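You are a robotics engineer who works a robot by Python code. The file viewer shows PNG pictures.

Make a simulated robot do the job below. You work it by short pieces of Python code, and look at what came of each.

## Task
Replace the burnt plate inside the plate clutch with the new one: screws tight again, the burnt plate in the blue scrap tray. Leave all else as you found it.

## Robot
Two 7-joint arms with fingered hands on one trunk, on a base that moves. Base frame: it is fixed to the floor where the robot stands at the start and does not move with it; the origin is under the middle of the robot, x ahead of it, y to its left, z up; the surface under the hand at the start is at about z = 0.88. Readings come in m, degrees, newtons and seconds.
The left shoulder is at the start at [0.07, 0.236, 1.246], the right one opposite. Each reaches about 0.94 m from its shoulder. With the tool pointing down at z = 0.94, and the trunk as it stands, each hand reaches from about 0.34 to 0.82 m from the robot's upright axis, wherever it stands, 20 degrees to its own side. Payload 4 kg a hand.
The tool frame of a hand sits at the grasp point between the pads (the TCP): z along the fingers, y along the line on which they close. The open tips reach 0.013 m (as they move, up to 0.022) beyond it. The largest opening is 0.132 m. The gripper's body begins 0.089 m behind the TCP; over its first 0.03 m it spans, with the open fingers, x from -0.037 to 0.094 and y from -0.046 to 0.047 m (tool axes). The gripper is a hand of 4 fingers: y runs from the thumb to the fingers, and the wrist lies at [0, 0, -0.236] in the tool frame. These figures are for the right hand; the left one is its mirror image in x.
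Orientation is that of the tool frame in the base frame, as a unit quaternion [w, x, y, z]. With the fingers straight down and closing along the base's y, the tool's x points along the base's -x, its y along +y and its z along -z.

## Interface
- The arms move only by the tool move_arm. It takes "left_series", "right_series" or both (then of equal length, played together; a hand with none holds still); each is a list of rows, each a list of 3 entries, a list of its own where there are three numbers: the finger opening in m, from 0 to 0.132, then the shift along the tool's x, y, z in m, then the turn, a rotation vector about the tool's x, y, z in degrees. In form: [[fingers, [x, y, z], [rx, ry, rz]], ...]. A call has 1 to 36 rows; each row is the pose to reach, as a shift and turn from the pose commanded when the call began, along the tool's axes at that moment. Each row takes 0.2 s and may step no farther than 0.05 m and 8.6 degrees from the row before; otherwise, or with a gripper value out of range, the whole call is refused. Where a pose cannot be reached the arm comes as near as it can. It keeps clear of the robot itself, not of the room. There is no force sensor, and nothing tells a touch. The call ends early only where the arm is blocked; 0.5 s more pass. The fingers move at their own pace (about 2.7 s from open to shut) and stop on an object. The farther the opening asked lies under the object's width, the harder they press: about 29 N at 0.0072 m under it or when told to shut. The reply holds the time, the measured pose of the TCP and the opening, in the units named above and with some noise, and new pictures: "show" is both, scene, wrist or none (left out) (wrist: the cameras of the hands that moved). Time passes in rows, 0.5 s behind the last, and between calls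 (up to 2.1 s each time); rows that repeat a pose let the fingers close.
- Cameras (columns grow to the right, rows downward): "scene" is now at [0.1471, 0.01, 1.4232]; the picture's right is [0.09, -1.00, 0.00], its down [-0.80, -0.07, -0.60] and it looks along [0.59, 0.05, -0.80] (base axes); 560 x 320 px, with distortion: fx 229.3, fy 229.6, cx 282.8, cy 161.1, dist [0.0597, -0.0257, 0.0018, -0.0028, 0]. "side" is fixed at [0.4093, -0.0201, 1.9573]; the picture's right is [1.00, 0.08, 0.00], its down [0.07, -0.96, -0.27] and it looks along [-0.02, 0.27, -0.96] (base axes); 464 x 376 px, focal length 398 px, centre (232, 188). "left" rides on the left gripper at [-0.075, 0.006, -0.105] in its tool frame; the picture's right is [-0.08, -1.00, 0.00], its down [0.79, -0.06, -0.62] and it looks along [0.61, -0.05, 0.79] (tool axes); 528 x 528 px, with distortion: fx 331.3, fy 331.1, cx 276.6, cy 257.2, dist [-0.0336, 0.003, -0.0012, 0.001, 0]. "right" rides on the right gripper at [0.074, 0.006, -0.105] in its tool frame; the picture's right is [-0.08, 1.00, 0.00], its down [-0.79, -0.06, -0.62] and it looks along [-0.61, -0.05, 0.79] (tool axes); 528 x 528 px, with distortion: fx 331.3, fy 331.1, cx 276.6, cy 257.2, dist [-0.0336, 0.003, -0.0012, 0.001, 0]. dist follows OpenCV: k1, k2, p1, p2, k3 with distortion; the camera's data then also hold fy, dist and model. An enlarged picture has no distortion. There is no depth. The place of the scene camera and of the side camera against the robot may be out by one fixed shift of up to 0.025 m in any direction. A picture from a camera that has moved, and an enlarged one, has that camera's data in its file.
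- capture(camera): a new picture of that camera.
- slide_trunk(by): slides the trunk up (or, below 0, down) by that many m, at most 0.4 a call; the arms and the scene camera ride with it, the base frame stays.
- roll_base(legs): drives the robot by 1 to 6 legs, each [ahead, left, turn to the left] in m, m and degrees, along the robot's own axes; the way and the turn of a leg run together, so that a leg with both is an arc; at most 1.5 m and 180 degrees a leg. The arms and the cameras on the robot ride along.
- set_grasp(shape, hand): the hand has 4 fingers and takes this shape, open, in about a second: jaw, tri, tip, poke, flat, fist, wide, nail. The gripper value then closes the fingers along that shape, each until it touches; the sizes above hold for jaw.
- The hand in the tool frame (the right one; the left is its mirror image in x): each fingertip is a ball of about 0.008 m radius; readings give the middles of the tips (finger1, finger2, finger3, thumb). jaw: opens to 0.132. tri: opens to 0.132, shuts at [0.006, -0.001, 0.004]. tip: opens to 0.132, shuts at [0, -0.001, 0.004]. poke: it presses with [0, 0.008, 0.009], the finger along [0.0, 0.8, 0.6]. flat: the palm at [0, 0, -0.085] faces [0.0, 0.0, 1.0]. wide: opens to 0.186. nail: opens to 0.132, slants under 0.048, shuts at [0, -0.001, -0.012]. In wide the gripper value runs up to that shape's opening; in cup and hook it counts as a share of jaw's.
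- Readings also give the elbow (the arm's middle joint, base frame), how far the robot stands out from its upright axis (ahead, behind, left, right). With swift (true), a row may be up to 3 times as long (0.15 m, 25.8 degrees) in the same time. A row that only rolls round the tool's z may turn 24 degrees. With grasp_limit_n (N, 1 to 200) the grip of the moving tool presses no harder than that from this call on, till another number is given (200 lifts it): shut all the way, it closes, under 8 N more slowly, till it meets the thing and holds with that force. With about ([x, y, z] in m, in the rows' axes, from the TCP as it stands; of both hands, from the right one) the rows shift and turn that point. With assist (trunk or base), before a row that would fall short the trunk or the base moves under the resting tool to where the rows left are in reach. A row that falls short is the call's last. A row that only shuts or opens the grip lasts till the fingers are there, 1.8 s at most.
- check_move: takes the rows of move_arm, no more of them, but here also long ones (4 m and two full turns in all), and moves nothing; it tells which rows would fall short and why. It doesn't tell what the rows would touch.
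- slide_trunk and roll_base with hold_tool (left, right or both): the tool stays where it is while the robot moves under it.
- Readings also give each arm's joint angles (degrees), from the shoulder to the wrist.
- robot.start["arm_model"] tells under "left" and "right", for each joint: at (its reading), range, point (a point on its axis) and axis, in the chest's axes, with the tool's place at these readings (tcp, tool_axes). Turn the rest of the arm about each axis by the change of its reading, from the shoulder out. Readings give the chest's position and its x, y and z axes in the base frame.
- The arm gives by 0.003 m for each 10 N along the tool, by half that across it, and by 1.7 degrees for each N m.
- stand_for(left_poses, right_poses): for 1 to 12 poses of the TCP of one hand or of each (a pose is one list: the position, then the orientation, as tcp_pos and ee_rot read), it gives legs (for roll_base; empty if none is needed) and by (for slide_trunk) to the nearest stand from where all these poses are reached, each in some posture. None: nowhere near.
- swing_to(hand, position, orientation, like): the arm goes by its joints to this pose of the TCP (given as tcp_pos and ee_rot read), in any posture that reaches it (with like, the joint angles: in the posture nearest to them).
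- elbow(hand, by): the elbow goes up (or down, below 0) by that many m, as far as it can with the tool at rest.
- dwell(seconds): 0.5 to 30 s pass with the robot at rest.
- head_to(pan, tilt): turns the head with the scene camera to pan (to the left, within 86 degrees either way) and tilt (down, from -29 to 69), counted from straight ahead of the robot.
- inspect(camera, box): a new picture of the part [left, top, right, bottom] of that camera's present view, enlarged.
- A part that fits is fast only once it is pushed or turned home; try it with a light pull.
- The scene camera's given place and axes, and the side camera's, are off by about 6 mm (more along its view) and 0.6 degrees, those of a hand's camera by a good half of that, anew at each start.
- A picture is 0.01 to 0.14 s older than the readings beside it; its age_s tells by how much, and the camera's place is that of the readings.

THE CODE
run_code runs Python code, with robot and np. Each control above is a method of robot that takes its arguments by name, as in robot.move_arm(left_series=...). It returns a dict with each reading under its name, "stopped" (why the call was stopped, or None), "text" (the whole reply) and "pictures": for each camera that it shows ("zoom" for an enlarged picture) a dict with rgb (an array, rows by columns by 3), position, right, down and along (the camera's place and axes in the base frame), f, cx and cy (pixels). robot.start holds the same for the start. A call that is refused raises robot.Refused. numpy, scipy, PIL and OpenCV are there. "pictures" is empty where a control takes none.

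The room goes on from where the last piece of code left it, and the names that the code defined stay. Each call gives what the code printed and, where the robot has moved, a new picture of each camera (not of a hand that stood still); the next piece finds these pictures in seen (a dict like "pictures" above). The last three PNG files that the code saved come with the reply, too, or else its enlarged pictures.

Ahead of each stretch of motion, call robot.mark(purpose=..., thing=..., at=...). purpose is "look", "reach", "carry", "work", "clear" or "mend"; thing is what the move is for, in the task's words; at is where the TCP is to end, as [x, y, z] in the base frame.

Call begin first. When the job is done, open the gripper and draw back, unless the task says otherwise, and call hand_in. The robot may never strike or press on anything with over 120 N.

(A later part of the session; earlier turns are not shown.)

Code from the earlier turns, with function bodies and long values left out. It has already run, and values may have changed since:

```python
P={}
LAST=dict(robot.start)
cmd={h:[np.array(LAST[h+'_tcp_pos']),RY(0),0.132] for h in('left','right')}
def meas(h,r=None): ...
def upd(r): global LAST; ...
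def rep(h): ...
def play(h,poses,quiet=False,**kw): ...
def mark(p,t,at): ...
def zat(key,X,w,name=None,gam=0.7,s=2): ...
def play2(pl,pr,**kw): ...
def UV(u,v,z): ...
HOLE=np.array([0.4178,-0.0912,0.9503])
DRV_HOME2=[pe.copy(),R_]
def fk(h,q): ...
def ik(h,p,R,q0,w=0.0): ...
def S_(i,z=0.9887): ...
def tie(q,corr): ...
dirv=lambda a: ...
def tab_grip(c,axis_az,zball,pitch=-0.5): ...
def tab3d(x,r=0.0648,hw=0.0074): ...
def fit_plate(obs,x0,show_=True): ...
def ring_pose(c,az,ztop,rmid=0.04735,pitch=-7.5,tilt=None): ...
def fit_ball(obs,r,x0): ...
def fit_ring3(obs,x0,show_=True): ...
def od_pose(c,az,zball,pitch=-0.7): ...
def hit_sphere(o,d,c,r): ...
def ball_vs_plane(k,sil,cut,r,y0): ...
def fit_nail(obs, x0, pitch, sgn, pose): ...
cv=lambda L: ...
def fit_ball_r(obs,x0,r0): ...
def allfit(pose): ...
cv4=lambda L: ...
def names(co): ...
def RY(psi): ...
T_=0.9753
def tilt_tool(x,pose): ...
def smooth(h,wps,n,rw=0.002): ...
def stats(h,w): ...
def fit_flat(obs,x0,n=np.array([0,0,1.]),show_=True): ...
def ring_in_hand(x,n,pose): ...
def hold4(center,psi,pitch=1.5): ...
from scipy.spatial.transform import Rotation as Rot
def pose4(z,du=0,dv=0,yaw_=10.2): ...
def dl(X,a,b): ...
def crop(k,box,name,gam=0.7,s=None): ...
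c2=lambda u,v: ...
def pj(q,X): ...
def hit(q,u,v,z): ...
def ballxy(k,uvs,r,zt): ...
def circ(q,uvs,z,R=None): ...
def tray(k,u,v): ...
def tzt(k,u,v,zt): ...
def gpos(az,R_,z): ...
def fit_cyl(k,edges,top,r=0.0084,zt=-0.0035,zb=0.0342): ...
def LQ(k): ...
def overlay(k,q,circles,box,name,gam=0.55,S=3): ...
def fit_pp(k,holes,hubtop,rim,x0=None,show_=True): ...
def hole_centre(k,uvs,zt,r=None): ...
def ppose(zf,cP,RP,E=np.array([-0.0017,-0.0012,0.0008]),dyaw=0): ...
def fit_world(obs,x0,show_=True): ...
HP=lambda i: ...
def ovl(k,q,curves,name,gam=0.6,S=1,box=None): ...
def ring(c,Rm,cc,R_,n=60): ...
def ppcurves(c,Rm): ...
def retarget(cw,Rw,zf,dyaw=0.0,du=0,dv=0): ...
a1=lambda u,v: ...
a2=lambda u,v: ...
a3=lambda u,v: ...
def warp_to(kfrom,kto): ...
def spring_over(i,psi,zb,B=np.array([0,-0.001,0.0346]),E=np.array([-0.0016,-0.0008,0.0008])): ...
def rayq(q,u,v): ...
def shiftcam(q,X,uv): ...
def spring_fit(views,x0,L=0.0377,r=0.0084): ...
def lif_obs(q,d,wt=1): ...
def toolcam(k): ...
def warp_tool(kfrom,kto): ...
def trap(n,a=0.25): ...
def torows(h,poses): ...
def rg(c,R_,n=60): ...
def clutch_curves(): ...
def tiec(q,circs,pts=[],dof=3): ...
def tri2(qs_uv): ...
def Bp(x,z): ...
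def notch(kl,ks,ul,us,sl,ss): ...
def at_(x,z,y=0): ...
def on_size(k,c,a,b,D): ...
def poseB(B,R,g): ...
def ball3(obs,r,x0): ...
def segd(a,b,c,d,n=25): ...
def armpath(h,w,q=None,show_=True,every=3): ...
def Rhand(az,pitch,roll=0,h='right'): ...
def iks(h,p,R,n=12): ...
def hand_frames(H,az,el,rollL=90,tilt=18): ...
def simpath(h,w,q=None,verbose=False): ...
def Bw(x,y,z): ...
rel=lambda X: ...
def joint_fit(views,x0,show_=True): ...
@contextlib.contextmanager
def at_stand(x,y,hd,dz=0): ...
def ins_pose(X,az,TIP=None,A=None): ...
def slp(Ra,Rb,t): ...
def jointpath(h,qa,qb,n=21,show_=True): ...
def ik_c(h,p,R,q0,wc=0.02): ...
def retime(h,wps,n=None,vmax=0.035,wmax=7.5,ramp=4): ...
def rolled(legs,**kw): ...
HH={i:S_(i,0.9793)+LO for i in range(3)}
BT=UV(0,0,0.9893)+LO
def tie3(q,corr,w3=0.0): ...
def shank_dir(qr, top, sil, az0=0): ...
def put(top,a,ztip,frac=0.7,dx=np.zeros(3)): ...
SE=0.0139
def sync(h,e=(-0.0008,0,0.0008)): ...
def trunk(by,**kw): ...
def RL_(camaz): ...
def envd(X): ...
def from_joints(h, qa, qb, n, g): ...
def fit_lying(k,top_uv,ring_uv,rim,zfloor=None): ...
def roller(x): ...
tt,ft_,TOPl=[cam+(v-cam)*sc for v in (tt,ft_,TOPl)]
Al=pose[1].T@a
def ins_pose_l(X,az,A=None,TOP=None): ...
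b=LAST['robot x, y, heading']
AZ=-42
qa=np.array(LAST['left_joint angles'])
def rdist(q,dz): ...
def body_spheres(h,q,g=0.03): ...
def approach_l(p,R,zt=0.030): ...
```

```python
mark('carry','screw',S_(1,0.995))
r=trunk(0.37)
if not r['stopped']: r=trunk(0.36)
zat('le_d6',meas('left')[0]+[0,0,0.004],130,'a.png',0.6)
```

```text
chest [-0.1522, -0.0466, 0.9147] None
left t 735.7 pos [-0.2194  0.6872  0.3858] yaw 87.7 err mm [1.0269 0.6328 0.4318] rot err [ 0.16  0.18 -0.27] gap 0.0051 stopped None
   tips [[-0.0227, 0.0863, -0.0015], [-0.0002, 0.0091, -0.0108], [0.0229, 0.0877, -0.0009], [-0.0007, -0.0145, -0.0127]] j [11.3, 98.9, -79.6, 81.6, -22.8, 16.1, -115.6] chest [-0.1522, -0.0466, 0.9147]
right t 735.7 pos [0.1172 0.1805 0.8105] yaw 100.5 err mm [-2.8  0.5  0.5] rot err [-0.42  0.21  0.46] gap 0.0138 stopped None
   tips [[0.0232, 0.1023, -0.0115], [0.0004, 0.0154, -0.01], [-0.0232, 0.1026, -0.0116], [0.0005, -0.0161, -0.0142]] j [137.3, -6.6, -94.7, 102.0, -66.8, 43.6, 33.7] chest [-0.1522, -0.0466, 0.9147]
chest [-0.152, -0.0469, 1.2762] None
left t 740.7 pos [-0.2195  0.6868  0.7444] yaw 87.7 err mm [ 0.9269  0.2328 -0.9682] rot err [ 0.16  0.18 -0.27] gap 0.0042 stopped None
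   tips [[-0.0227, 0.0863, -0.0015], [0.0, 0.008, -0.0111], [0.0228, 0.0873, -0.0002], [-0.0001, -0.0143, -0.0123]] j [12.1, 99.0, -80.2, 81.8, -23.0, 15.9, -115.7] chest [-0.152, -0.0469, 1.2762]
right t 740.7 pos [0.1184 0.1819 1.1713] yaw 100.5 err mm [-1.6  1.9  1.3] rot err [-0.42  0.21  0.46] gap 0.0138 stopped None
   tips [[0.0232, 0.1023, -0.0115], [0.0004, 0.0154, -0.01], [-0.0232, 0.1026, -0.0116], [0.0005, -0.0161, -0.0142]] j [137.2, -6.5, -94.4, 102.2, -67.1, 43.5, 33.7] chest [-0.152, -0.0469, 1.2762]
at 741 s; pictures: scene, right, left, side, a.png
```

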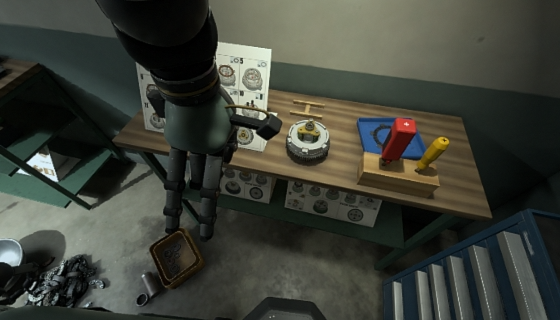

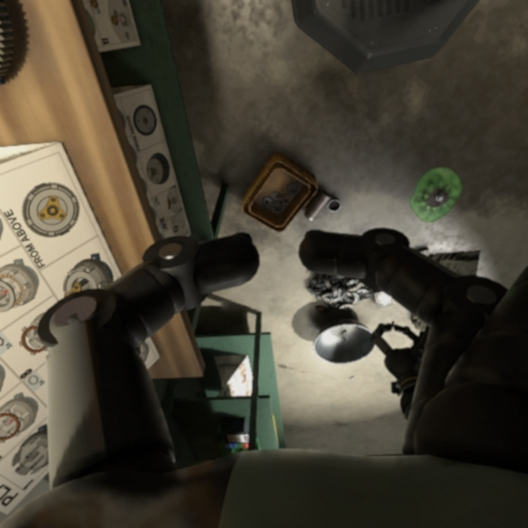

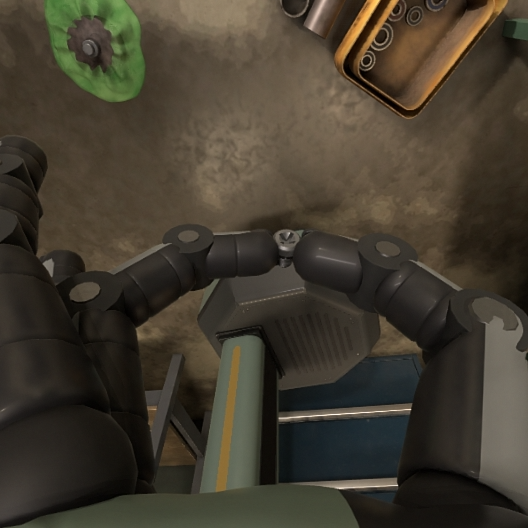

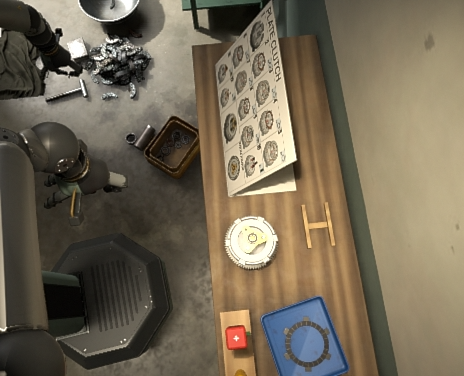

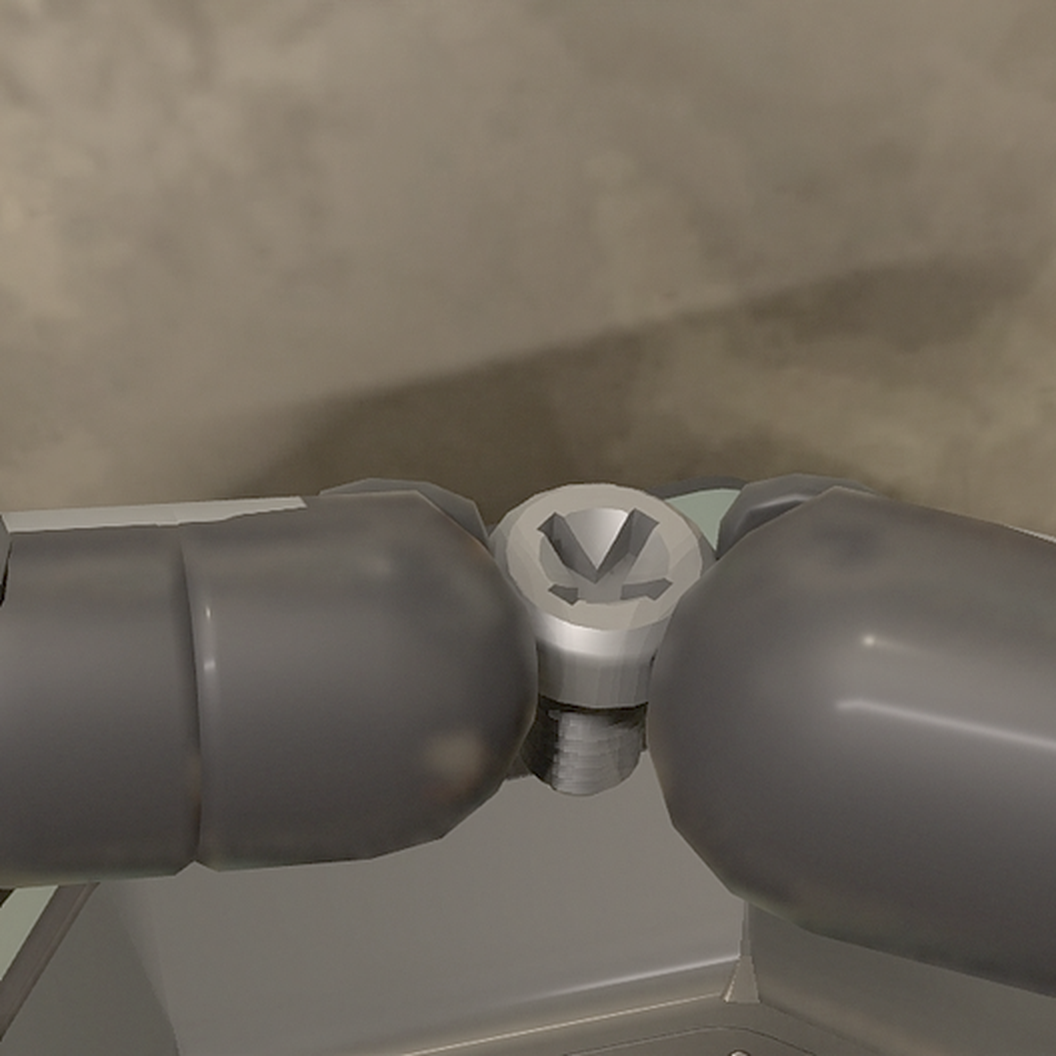

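```python
def quat(R): q=Rot.from_matrix(R).as_quat(); return [float(q[3]),float(q[0]),float(q[1]),float(q[2])]
p=np.array([0.10,0.58,1.0]); R=Rhand(0,20,25,'left')
mark('carry','screw',p)
r=robot.swing_to(hand='left',position=[float(v) for v in p],orientation=quat(R),like=[22,111,-87,112,44,15,148]); upd(r)
cmd['left']=[p,R,0.0]; rep('left'); print(r['stopped'],r['left_elbow'])
zat('le_d7',meas('left')[0],130,'a.png',0.6)
print(DRV_HOME2)
```

```text
Traceback (most recent call last):
  File "code567", line 4, in <module>
    r=robot.swing_to(hand='left',position=[float(v) for v in p],orientation=quat(R),like=[22,111,-87,112,44,15,148]); upd(r)
Refused: it found no way there; nothing moved
at 741 s; pictures: scene, side
```

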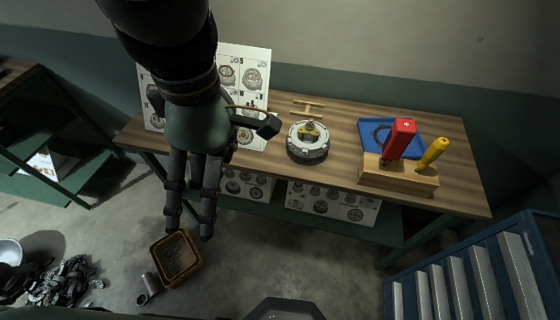

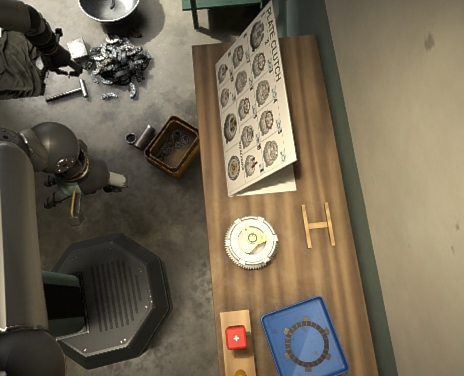

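```python
qa=np.array(LAST['left_joint angles']); qb,e=ik('left',p,R,np.array([22,111,-87,112,44,15,148.]),0.02)
wps=from_joints('left',qa,qb,12,0.0)
pI,RI=ins_pose_l(S_(1,0.9793+0.03),AZ)
wps+=[(np.array([0.22,0.33,1.05]),slp(R,RI,0.6),0),(np.array([0.31,0.175,1.05]),slp(R,RI,0.95),0),(pI+[0,0,0.005]-[0.02,0,0],RI,0),(pI,RI,0)]
w=retime('left',wps,vmax=0.03,wmax=8); stats('left',w)
print(simpath('left',w+[(pI-[0,0,0.033],RI,0)]))
sub=w[1::2]+[(pI-[0,0,0.033],RI,0)]
print(robot.check_move(left_series=torows('left',sub))['text'])
rows=torows('left',sub); print([np.round(r_[2]).tolist() for r_ in rows])
```

```text
rows 56 max step 0.03 max turn 7.99 max horiz acc 0.36
{'q': array([ 65.,  49., -95., 103.,   4.,   3., 155.]), 'e': np.float64(0.0), 'dq': 8, 'marg': 17, 'elbow': array([-0.02,  0.5 ,  1.17]), 'cl': {'sheet': (np.float64(0.017), 56), 'clutch': (np.float64(0.031), 56)}}
every row is in reach
left fingertips at the last pose, as now bent (base frame): [[0.486, 0.211, 1.017], [0.423, 0.165, 0.993], [0.481, 0.22, 0.972], [0.407, 0.149, 0.992]]
[[1.0, -0.0, -3.0], [4.0, -0.0, -15.0], [9.0, 1.0, -31.0], [13.0, 4.0, -46.0], [17.0, 7.0, -61.0], [20.0, 12.0, -76.0], [22.0, 19.0, -90.0], [24.0, 27.0, -104.0], [23.0, 35.0, -118.0], [21.0, 45.0, -131.0], [17.0, 56.0, -143.0], [11.0, 68.0, -155.0], [2.0, 81.0, -164.0], [-11.0, 94.0, -172.0], [-28.0, 106.0, -178.0], [-49.0, 118.0, -181.0], [-75.0, 127.0, -179.0], [-87.0, 119.0, -178.0], [-95.0, 111.0, -177.0], [-100.0, 104.0, -176.0], [-106.0, 97.0, -175.0], [-111.0, 89.0, -173.0], [-116.0, 82.0, -171.0], [-120.0, 75.0, -169.0], [-125.0, 67.0, -165.0], [-126.0, 65.0, -165.0], [-126.0, 64.0, -164.0], [-126.0, 64.0, -164.0], [-126.0, 64.0, -164.0]]
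at 741 s; pictures: scene, side
```

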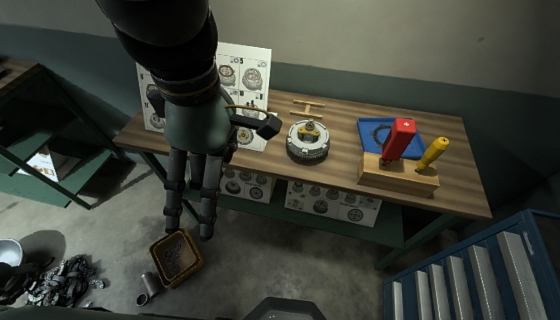

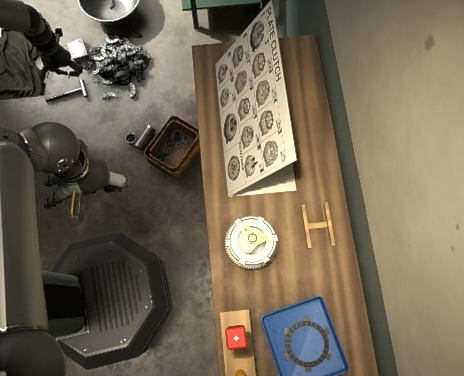

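```python
print(DRV_HOME2, HOLE)
pD,RD=np.array(DRV_HOME2[0]),DRV_HOME2[1]
wl=retime('left',from_joints('left',qa,qb,12,0.0)[:11],n=35,vmax=0.03,wmax=8,ramp=3); stats('left',wl)
sv=list(cmd['right']); cmd['right'][2]=0.132
wr=retime('right',[(np.array([0.28,0.02,1.18]),RY(55),0.09),(pD+[0,0,0.125],RD,0.06)],n=24,vmax=0.03,wmax=6); stats('right',wr); print(simpath('right',wr))
wr+= [wr[-1]]*(len(wl)-len(wr))
txt=robot.check_move(left_series=torows('left',wl),right_series=torows('right',wr))['text']; print(txt[:200]); cmd['right']=sv
```

```text
[array([ 0.4188, -0.0857,  1.0406]), array([[-0.9848, -0.1736,  0.    ],
       [-0.1736,  0.9848,  0.    ],
       [ 0.    ,  0.    , -1.    ]])] [ 0.4178 -0.0912  0.9503]
rows 35 max step 0.013 max turn 7.37 max horiz acc 0.13
rows 24 max step 0.0226 max turn 4.52 max horiz acc 0.21
{'q': array([ 132.,   32., -118.,   96.,  -84.,   34.,   65.]), 'e': np.float64(0.0), 'dq': 3, 'marg': 0, 'elbow': array([ 0.26, -0.33,  1.47]), 'cl': {}}
every row is in reach
left fingertips at the last pose, as now bent (base frame): [[0.12, 0.632, 1.036], [0.079, 0.595, 0.976], [0.108, 0.666, 1.008], [0.071, 0.58, 0.962]]
right fingertips at the las
at 741 s; pictures: scene, side
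```

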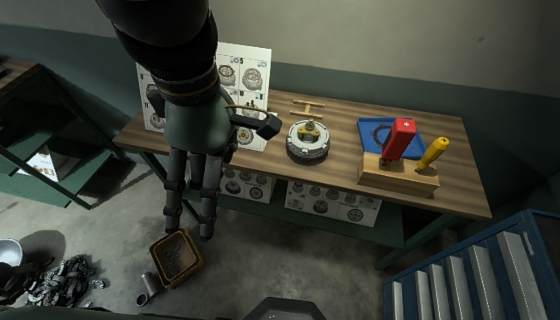

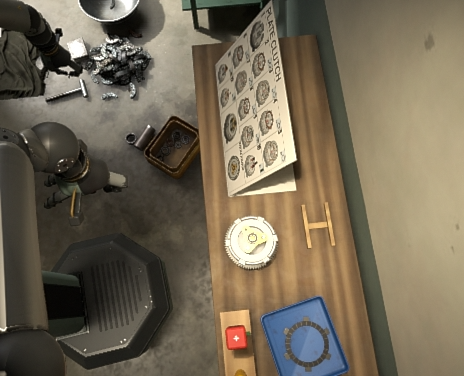

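```python
mark('carry','screw',wl[-1][0])
r=robot.set_grasp(shape='jaw',hand='right'); cmd['right'][2]=0.132; upd(r)
r=play2(wl,wr)
zat('le_d7',meas('left')[0],130,'a.png',0.6)
pI,RI=ins_pose_l(S_(1,0.9793+0.03),AZ); Rn=cmd['left'][1]
w=retime('left',[(np.array([0.14,0.49,1.03]),slp(Rn,RI,0.35),0),(np.array([0.22,0.32,1.05]),slp(Rn,RI,0.7),0),(np.array([0.31,0.175,1.05]),slp(Rn,RI,0.97),0),(pI+[0,0,0.005]-[0.02,0,0],RI,0),(pI,RI,0)],vmax=0.03,wmax=6); stats('left',w)
print(simpath('left',w+[(pI-[0,0,0.033],RI,0)])); print(robot.check_move(left_series=torows('left',w+[(pI-[0,0,0.033],RI,0)]))['text'][:200])
```

```text
left t 749.5 pos [0.0857 0.5893 0.966 ] yaw -25.1 err mm [-0.4086 -1.9293  1.2832] rot err [ 0.    0.09 -0.4 ] gap 0.0047 stopped None
   tips [[-0.0227, 0.0863, -0.0015], [0.0005, 0.009, -0.0104], [0.0228, 0.0873, -0.0002], [-0.0001, -0.0143, -0.0123]] j [58.5, 112.9, -108.8, 112.3, 19.4, 18.4, 117.8] chest [-0.1502, -0.0482, 1.2771]
right t 749.5 pos [ 0.4153 -0.0837  1.166 ] yaw 10.0 err mm [-3.4881  1.9912  0.4096] rot err [-0.01  0.11 -0.02] gap 0.0601 stopped None
   tips [[0.0224, 0.0379, 0.005], [0.0001, 0.0378, 0.0049], [-0.0227, 0.0381, 0.0049], [0.0002, -0.0404, 0.0028]] j [139.4, 29.9, -127.7, 99.3, -74.7, 39.3, 68.6] chest [-0.1502, -0.0482, 1.2771]
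rows 25 max step 0.0295 max turn 3.99 max horiz acc 0.26
{'q': array([ 61.,  50., -90., 103.,   2.,   4., 153.]), 'e': np.float64(0.0), 'dq': 5, 'marg': 19, 'elbow': array([-0.03,  0.5 ,  1.16]), 'cl': {'sheet': (np.float64(0.017), 25), 'clutch': (np.float64(0.031), 25)}}
every row is in reach
left fingertips at the last pose, as now bent (base frame): [[0.486, 0.211, 1.017], [0.423, 0.165, 0.993], [0.481, 0.22, 0.972], [0.407, 0.149, 0.992]]
at 750 s; pictures: scene, right, left, side, a.png
```

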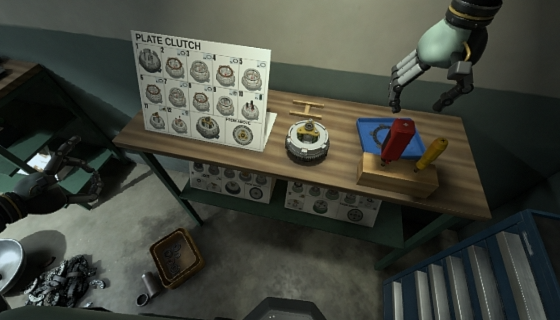

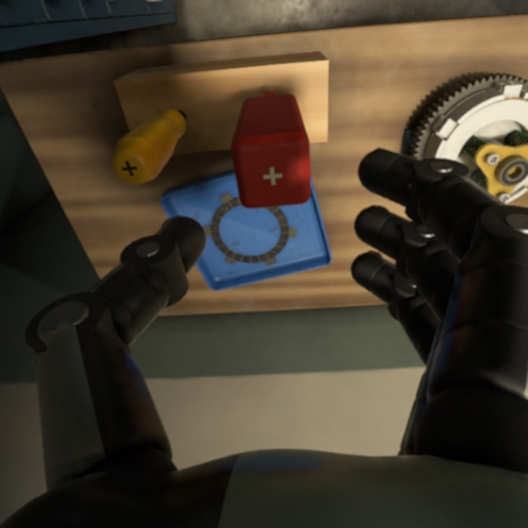

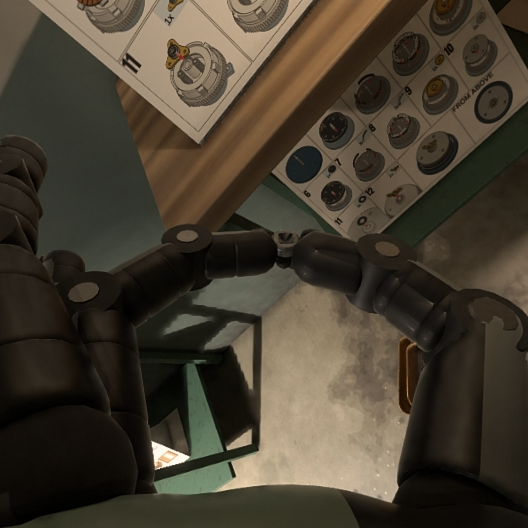

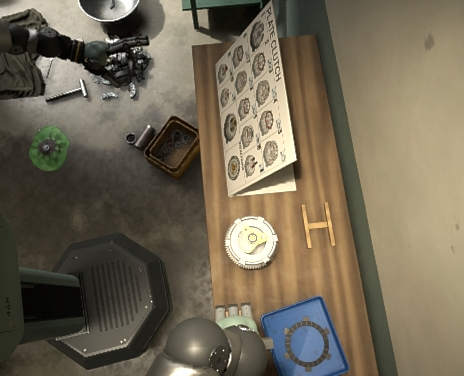

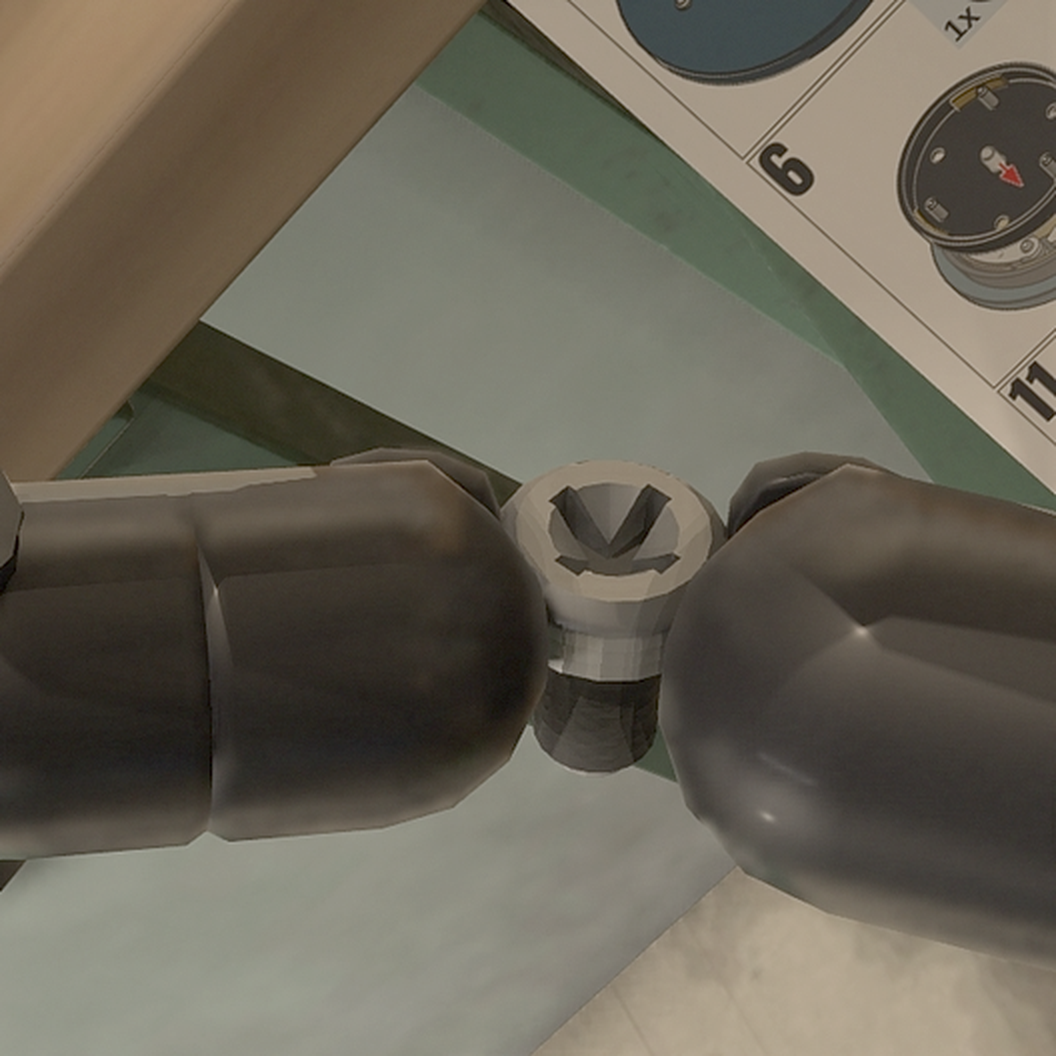

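```python
import inspect as _insp
print(len(w), cmd['left'][0], cmd['left'][2])
print(robot.check_move(left_series=torows('left',w))['text'])
print(pI, RI)
```

```text
25 [0.0861 0.5912 0.9647] 0.0
every row is in reach
left fingertips at the last pose, as now bent (base frame): [[0.486, 0.211, 1.05], [0.424, 0.165, 1.026], [0.481, 0.22, 1.005], [0.407, 0.149, 1.025]]
[0.4272 0.1553 1.0228] [[-0.1431  0.6683  0.73  ]
 [ 0.1953  0.7422 -0.6411]
 [-0.9703  0.0508 -0.2367]]
at 750 s; pictures: scene, side
```

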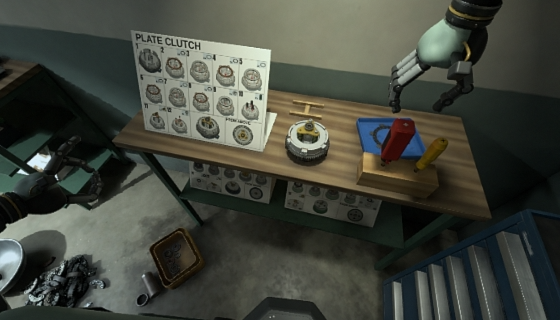

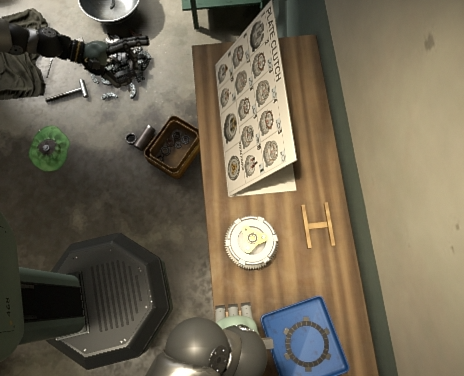

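```python
robot.mark(purpose='carry',thing='screw',at=[float(v) for v in pI])
r=play('left',w)
print(r['text'])
zat('le_h1',HH[1]+np.array([0,0,0.015]),260,'a.png')
zat('si_h1',UV(0,0,0.985),50,'b.png')
zat('sc_h1',UV(0,0,0.995),70,'c.png')
```

```text
left t 755.2 pos [0.4243 0.1507 1.0226] yaw -42.3 err mm [-2.9417 -4.6437 -0.1615] rot err [-0.23  0.13 -0.3 ] gap 0.0047 stopped None
   tips [[-0.0227, 0.0863, -0.0015], [0.0005, 0.009, -0.0104], [0.0228, 0.0873, -0.0002], [-0.0001, -0.0143, -0.0123]] j [64.4, 51.8, -88.8, 107.9, -1.1, 1.1, 155.6] chest [-0.1495, -0.0481, 1.2742]
time_s: 755.2
left_tcp_pos: [0.4243, 0.1507, 1.0226]
left_ee_rot: [0.583, 0.297, 0.728, -0.206]
left_finger_gap: 0.0047
left_shape: nail
left_fingertips: [[-0.0227, 0.0863, -0.0015], [0.0005, 0.009, -0.0104], [0.0228, 0.0873, -0.0002], [-0.0001, -0.0143, -0.0123]]
left_joint angles: [64.4, 51.8, -88.8, 107.9, -1.1, 1.1, 155.6]
left_elbow: [-0.034, 0.503, 1.1749]
right_tcp_pos: [0.4159, -0.0852, 1.1672]
right_ee_rot: [-0.001, -0.087, 0.996, 0.0]
right_finger_gap: 0.0601
right_shape: jaw
right_fingertips: [[0.0224, 0.0379, 0.005], [0.0001, 0.0378, 0.0049], [-0.0227, 0.0381, 0.0049], [0.0002, -0.0404, 0.0028]]
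right_joint angles: [139.6, 30.0, -127.6, 99.5, -74.8, 39.4, 68.7]
right_elbow: [0.2406, -0.3297, 1.5041]
left joints allow a turn about the tool's z of: [340.0, -20.0]
trunk travel left (down, up): [-0.755, 0.185]
robot x, y, heading: [-0.1505, -0.0513, 18.4]
stands out: [0.7, 0.288, 0.56, 0.47]
chest position: [-0.1495, -0.0481, 1.2742]
chest axes: [[0.9499, 0.3126, -0.0036], [-0.3126, 0.9499, -0.0003], [0.0033, 0.0014, 1.0]]
head pan, tilt: [5.3, 53.1]
at 755 s; pictures: scene, left, side, a.png, b.png, c.png
```

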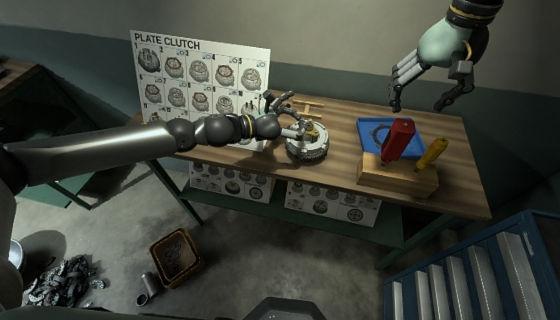

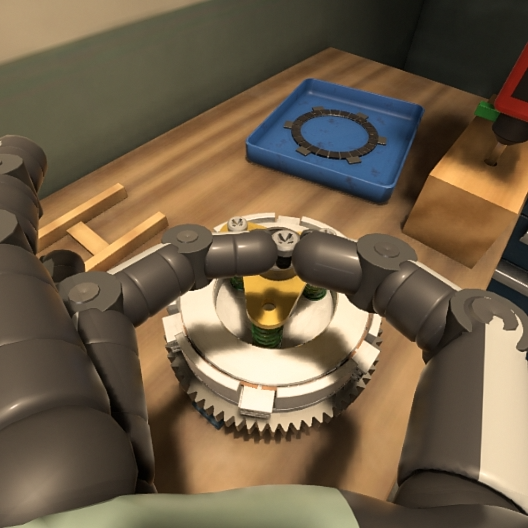

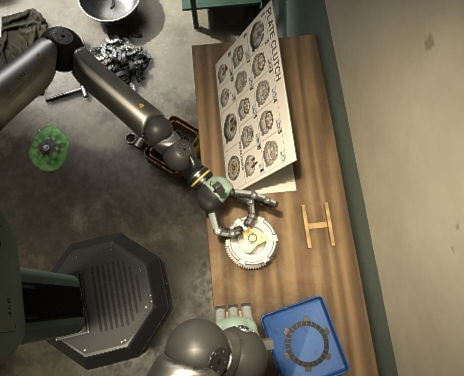

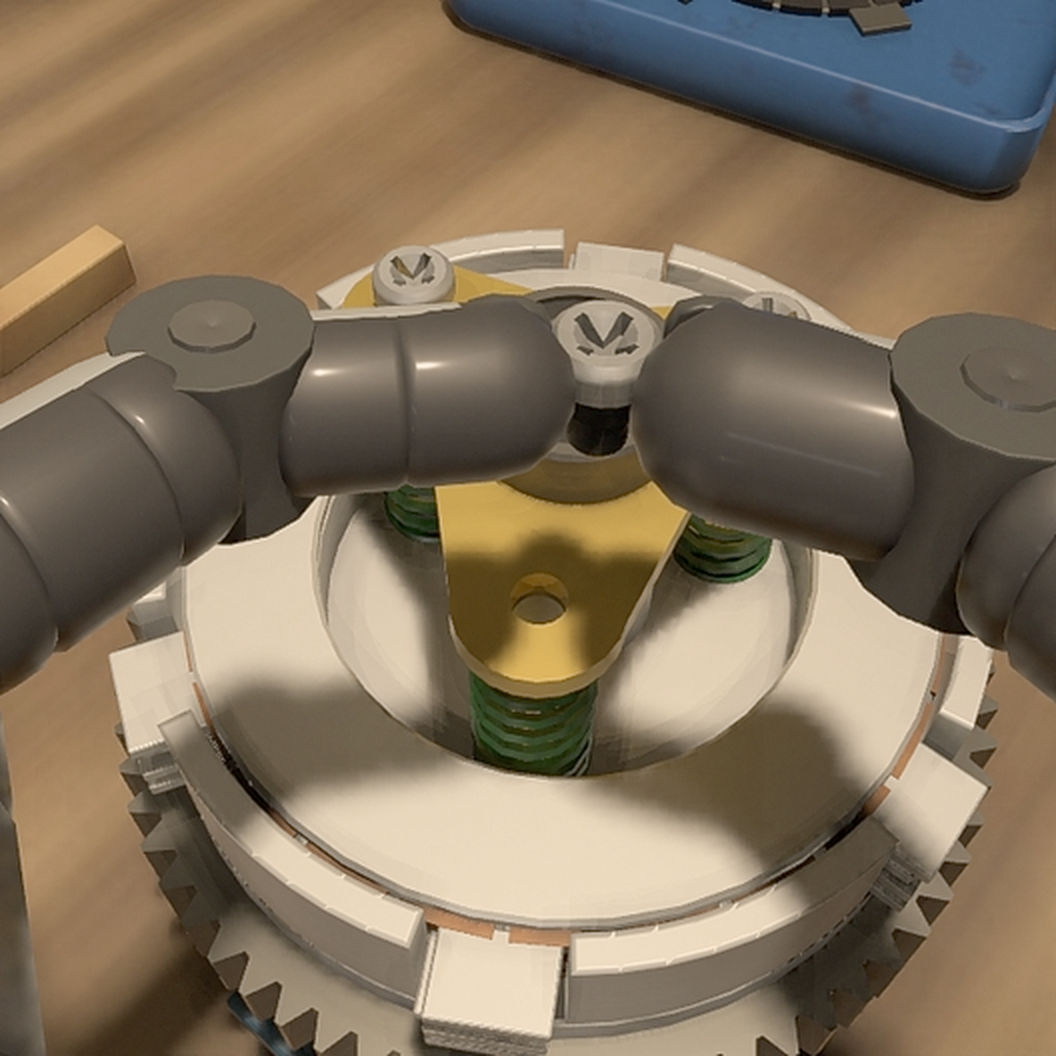

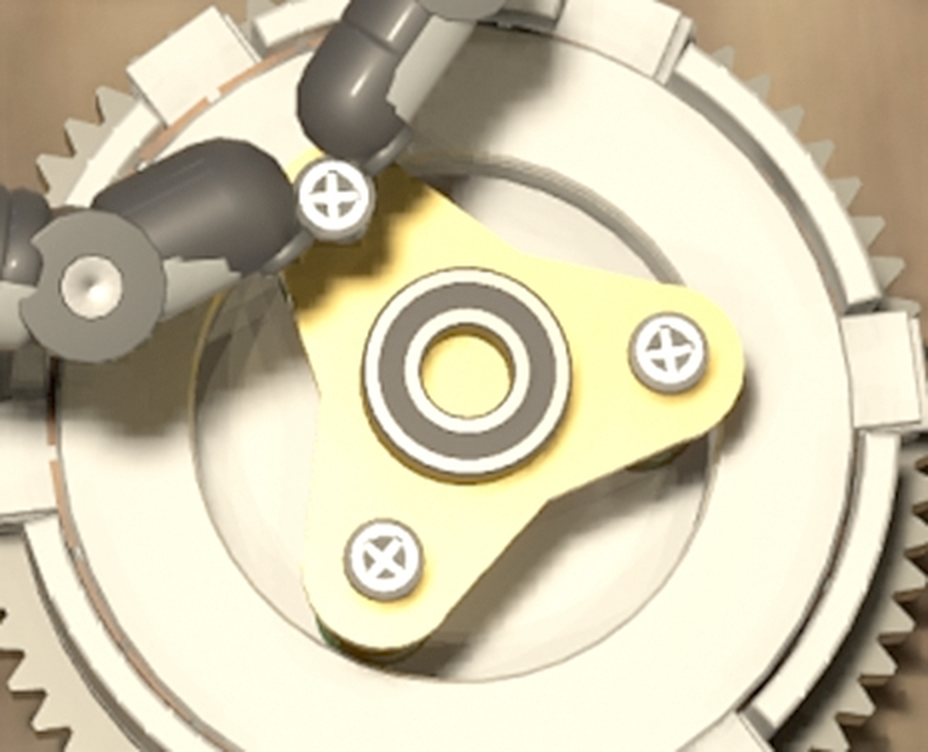

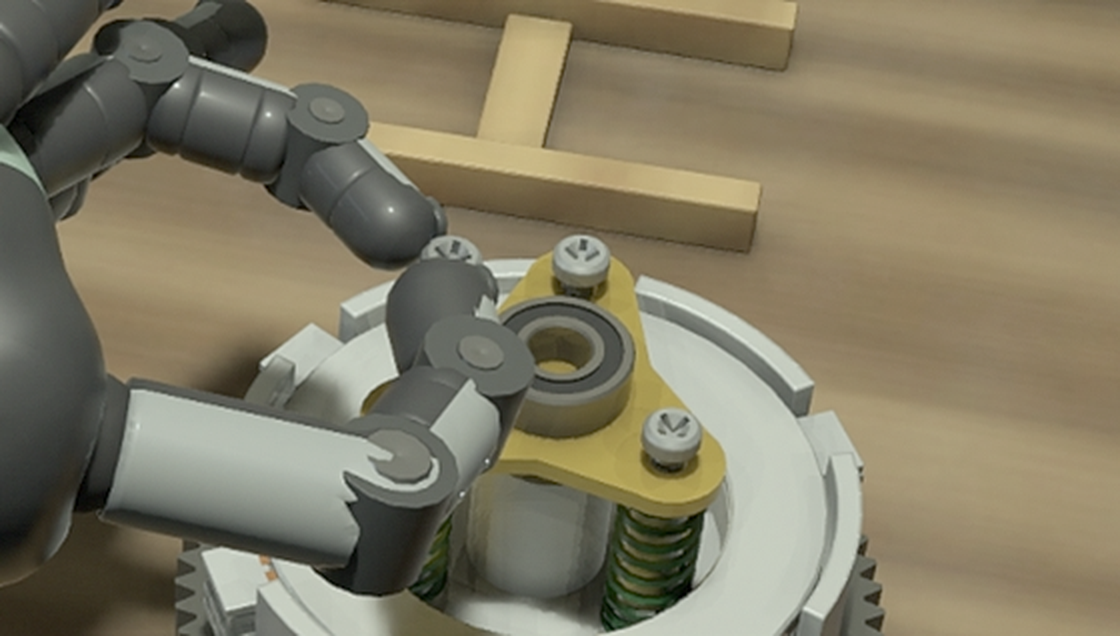

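```python
qs=tie(P['si_h1'],[(BT,468,373),(S_(0,0.9887),668,351),(S_(2,0.9887),383,559)])
ql=tie3(P['le_h1'],[(HH[1],539,598),(S_(0,0.9887),413,267),(S_(2,0.9887),774,306)])
qc=tie3(P['sc_h1'],[(BT,565,345),(S_(0,0.9887),581,252),(S_(2,0.9887),672,427)])
top,res=tri2([(qs,335,196),(ql,609,329),(qc,452,253)]);print(top,res,(top-HH[1])*1000)
top2,res=tri2([(qs,335,196),(ql,609,329)]);print(top2,res,(top2-HH[1])*1000)
p,R=meas('left'); print('pred', (p+R@TOPl-HH[1])*1000, R@Al)
q=zat('le_h1z',top+np.array([0,0,-0.007]),90,'a.png',0.5)
print(HH, BT, SE)
```

```text
tie mm [-7.07 -8.39] [-1.7  0.2  0.6  0.2  1.1 -0.4]
tie3 mm [-2.13  2.9   6.73] [ 0.5 -1.5 -1.2 -3.6  0.7  5.2  0. ]
tie3 mm [-14.83   3.49 -20.29] [-4.   3.7  1.9  0.   2.1 -3.6 -0. ]
[0.4207 0.1515 1.0242] [array([-3.6,  0.2]), array([-5.1, -0.6]), array([ 1.8, -0. ])] [-2.6623 -4.5491 44.8525]
[0.4208 0.1513 1.024 ] [array([-2.9,  1.9]), array([-4.3, -1.1])] [-2.5585 -4.7401 44.6961]
pred [-2.9836 -4.319  45.3431] [-0.0023 -0.004  -1.    ]
{0: array([0.4671, 0.1402, 0.9793]), 1: array([0.4233, 0.1561, 0.9793]), 2: array([0.4315, 0.1102, 0.9793])} [0.4407 0.1355 0.9893] 0.0139
at 755 s; pictures: a.png
```

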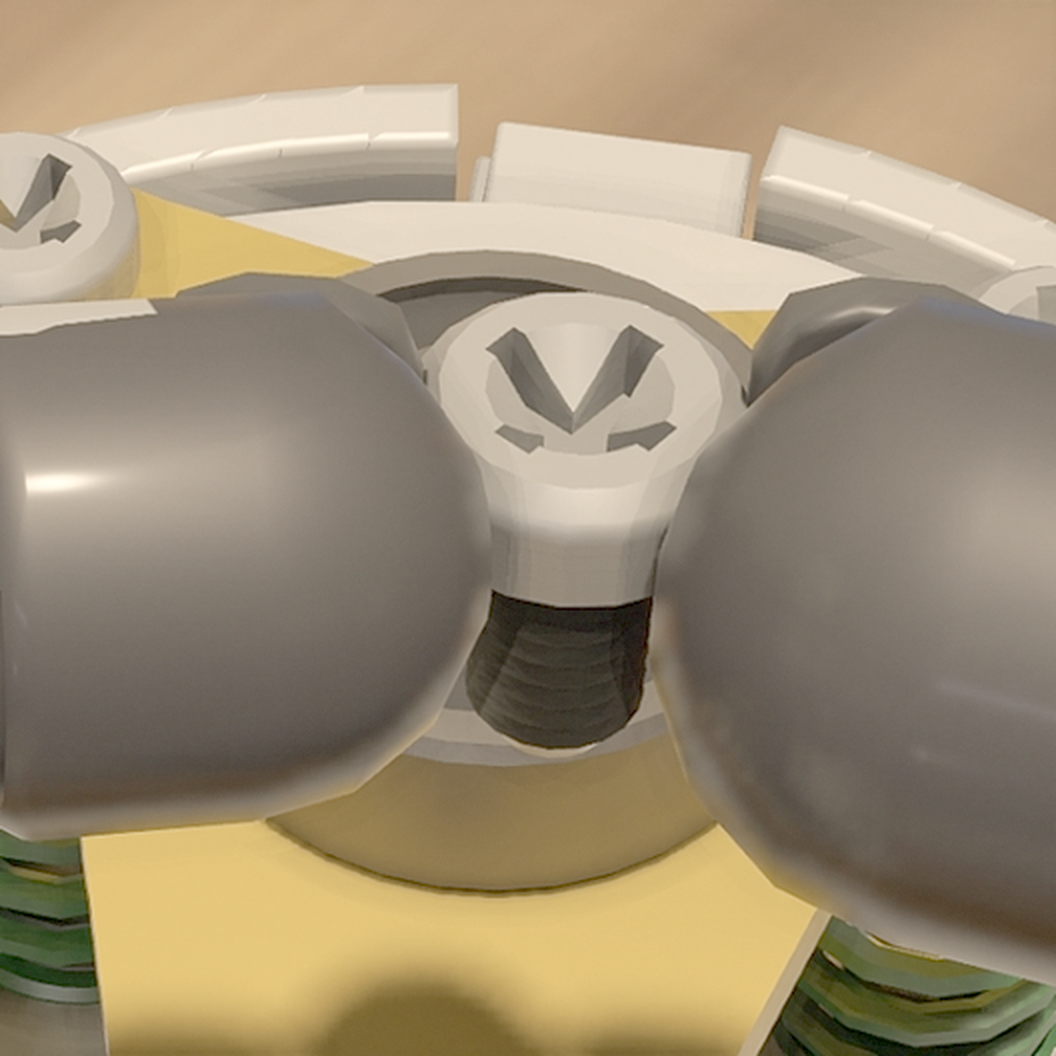

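```python
dsh=np.array(ql['position'])-np.array(P['le_h1']['position'])
qz=dict(P['le_h1z'],position=np.array(P['le_h1z']['position'])+dsh)
top,res=tri2([(qs,335,196),(qz,580,388)]);print(top,res,(top-HH[1])*1000)
o,d=rayq(qz,580,388); d/=np.linalg.norm(d); topz=o+d*((top-o)@d)
a=shank_dir(qz,topz,[('s',467,680),('s',645,665),('s',650,612),('e',555,749),('e',600,739),('e',500,732)])
print(a, (top+0.0155*a-HH[1])*1000)
print('tool', R.T@(top-p)*1000, R.T@a)
```

```text
[0.4208 0.1515 1.0235] [array([-2.4,  1.6]), array([-10.1,  -2.6])] [-2.4826 -4.5958 44.1523]
shank res [-0.14 -0.07 -0.11  0.04 -0.03 -0.  ]
[-0.0127  0.0271 -0.9996] [-2.6793 -4.1765 28.6592]
tool [-0.1777 -1.7048 -3.2185] [ 0.9773 -0.0349  0.209 ]
at 755 s; pictures: none, as the robot has not moved
```

```python
pc,Rc,g=cmd['left']
tip=top+0.0155*a
D=Rot.from_rotvec(0.7*np.cross(a,[0,0,-1.])).as_matrix()
X=HH[1]+np.array([0,0,0.003])
pm,Rm=meas('left')
pn=X+D@(pm-tip)+(pc-pm)
print(pn-pc)
w=retime('left',[(pn,D@Rc,0.0)],n=7,ramp=3)
ck=robot.check_move(left_series=torows('left',w))['text'];print(ck)
if ck.startswith('every row'):
    robot.mark(purpose='carry',thing='screw',at=[float(v) for v in pn])
    r=play('left',w)
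    zat('le_h2',HH[1]+np.array([0,0,0.008]),170,'a.png',0.55)
    zat('si_h2',UV(0,0,0.985),50,'b.png')
    zat('sc_h2',UV(0,0,0.995),50,'c.png')
```

```text
[ 0.0025  0.0045 -0.0256]
every row is in reach
left fingertips at the last pose, as now bent (base frame): [[0.488, 0.216, 1.024], [0.426, 0.17, 1.0], [0.483, 0.224, 0.979], [0.41, 0.153, 1.0]]
left t 756.9 pos [0.4281 0.1561 0.9978] yaw -42.3 err mm [-1.6908 -3.698   0.6456] rot err [-0.24  0.27 -0.31] gap 0.0047 stopped None
   tips [[-0.0227, 0.0863, -0.0015], [0.0005, 0.009, -0.0104], [0.0228, 0.0873, -0.0002], [-0.0001, -0.0143, -0.0123]] j [61.3, 50.7, -89.0, 104.3, 1.6, 4.0, 153.5] chest [-0.1495, -0.0481, 1.2742]
at 757 s; pictures: scene, left, side, a.png, b.png, c.png
```

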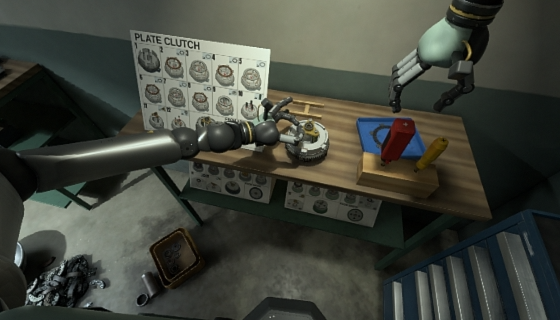

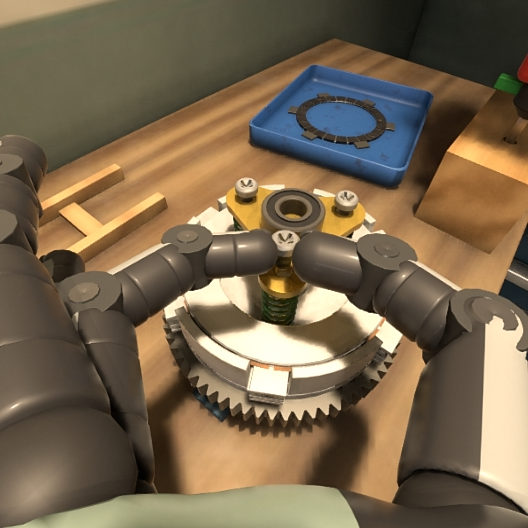

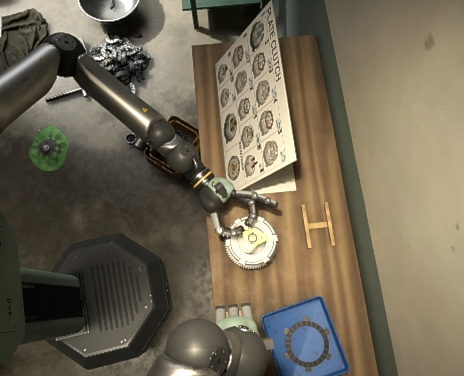

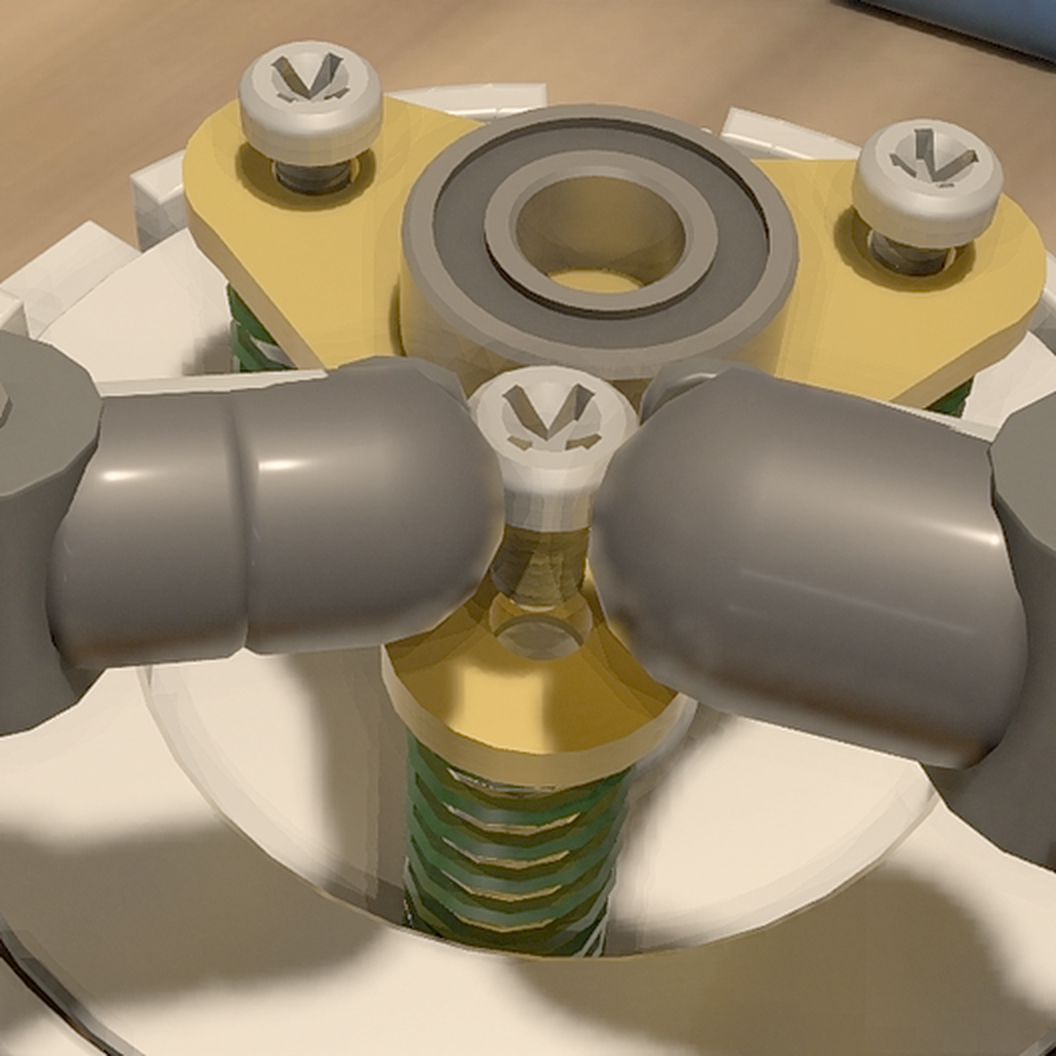

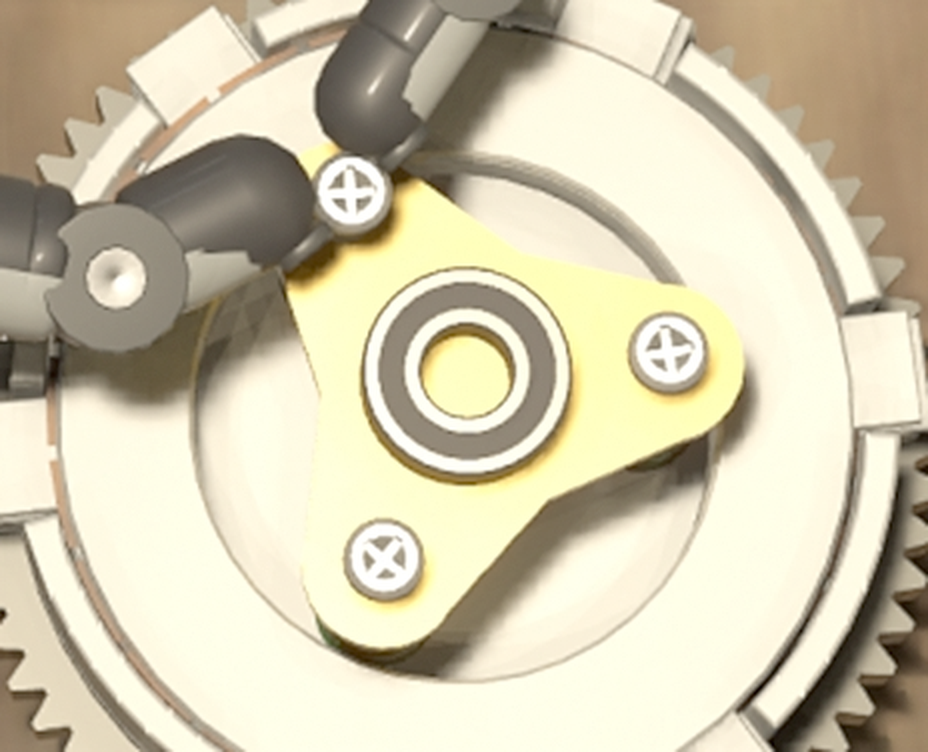

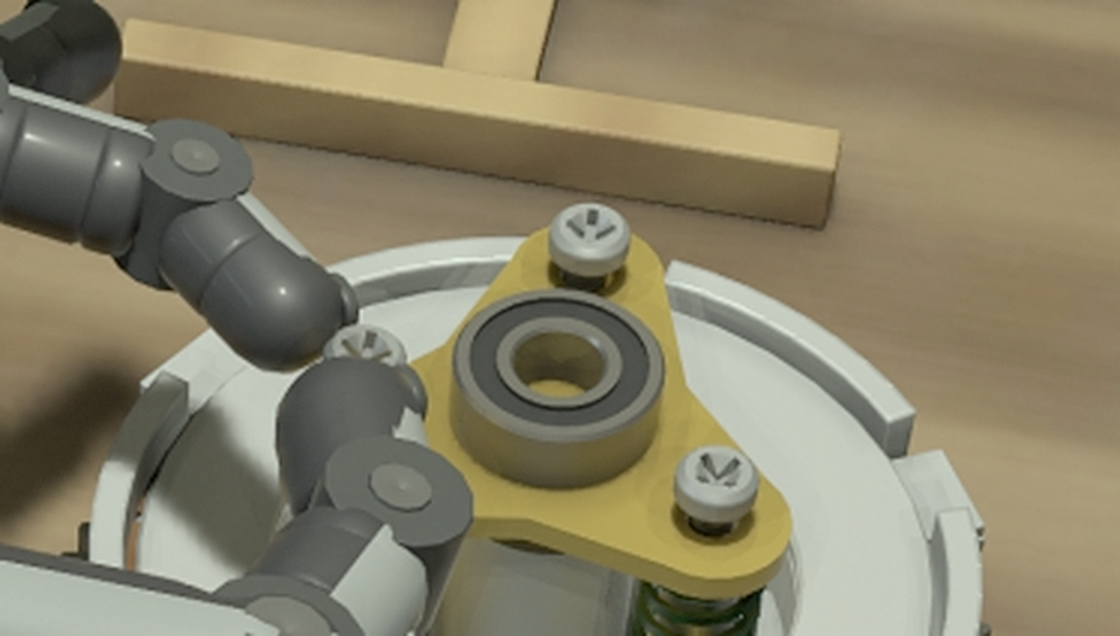

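```python
qs=tie(P['si_h2'],[(BT,468,373),(S_(0,0.9887),668,351),(S_(2,0.9887),383,559)])
ql=tie3(P['le_h2'],[(HH[1],540,617),(S_(0,0.9887),310,76),(S_(2,0.9887),934,157),(BT,601,222)])
qc=tie3(P['sc_h2'],[(BT,559,358),(S_(0,0.9887),589,226),(S_(2,0.9887),717,469)])
for lst in ([(qs,353,193),(ql,553,416),(qc,365,348)],[(qs,353,193),(ql,553,416)],[(qc,365,348),(ql,553,416)]):
    top,res=tri2(lst);print(res,(top-HH[1])*1000)
top,res=tri2([(qs,353,193),(ql,553,416),(qc,365,348)])
o,d=rayq(ql,553,416); d/=np.linalg.norm(d); topz=o+d*((top-o)@d)
a=shank_dir(ql,topz,[('s',492,570),('s',586,560),('s',589,535),('e',539,606),('e',565,600),('e',510,597)])
print(a,(topz+0.0155*a-HH[1])*1000)
ovl('le_h2',ql,[rg(HH[1],0.0034),rg(S_(1,T_),0.003),rg(topz+0.0155*a,0.0021)],'a.png',0.55,4,None) if False else None
```

```text
tie mm [-7.07 -8.39] [-1.7  0.2  0.6  0.2  1.1 -0.4]
tie3 mm [-2.23  1.96  5.71] [ 0.2 -0.6  0.4 -1.9 -0.3 -2.7 -0.3  5.   0. ]
tie3 mm [-13.87   2.61 -14.36] [-0.8  3.3  0.1 -1.   0.6 -2.3 -0. ]
[array([-1.9,  0.9]), array([-4. , -0.6]), array([ 0.5, -0.1])] [ 0.4091  0.4067 19.4059]
[array([-1.8,  1.1]), array([-3.9, -1.3])] [ 0.4312  0.3761 19.4224]
[array([-0. ,  0.2]), array([-0.1, -0.4])] [ 0.1116  0.3833 19.6277]
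shank res [-0.1  -0.06 -0.07  0.03 -0.01 -0.02]
[-0.0136  0.022  -0.9997] [0.027  0.5854 3.9087]
at 757 s; pictures: none, as the robot has not moved
```

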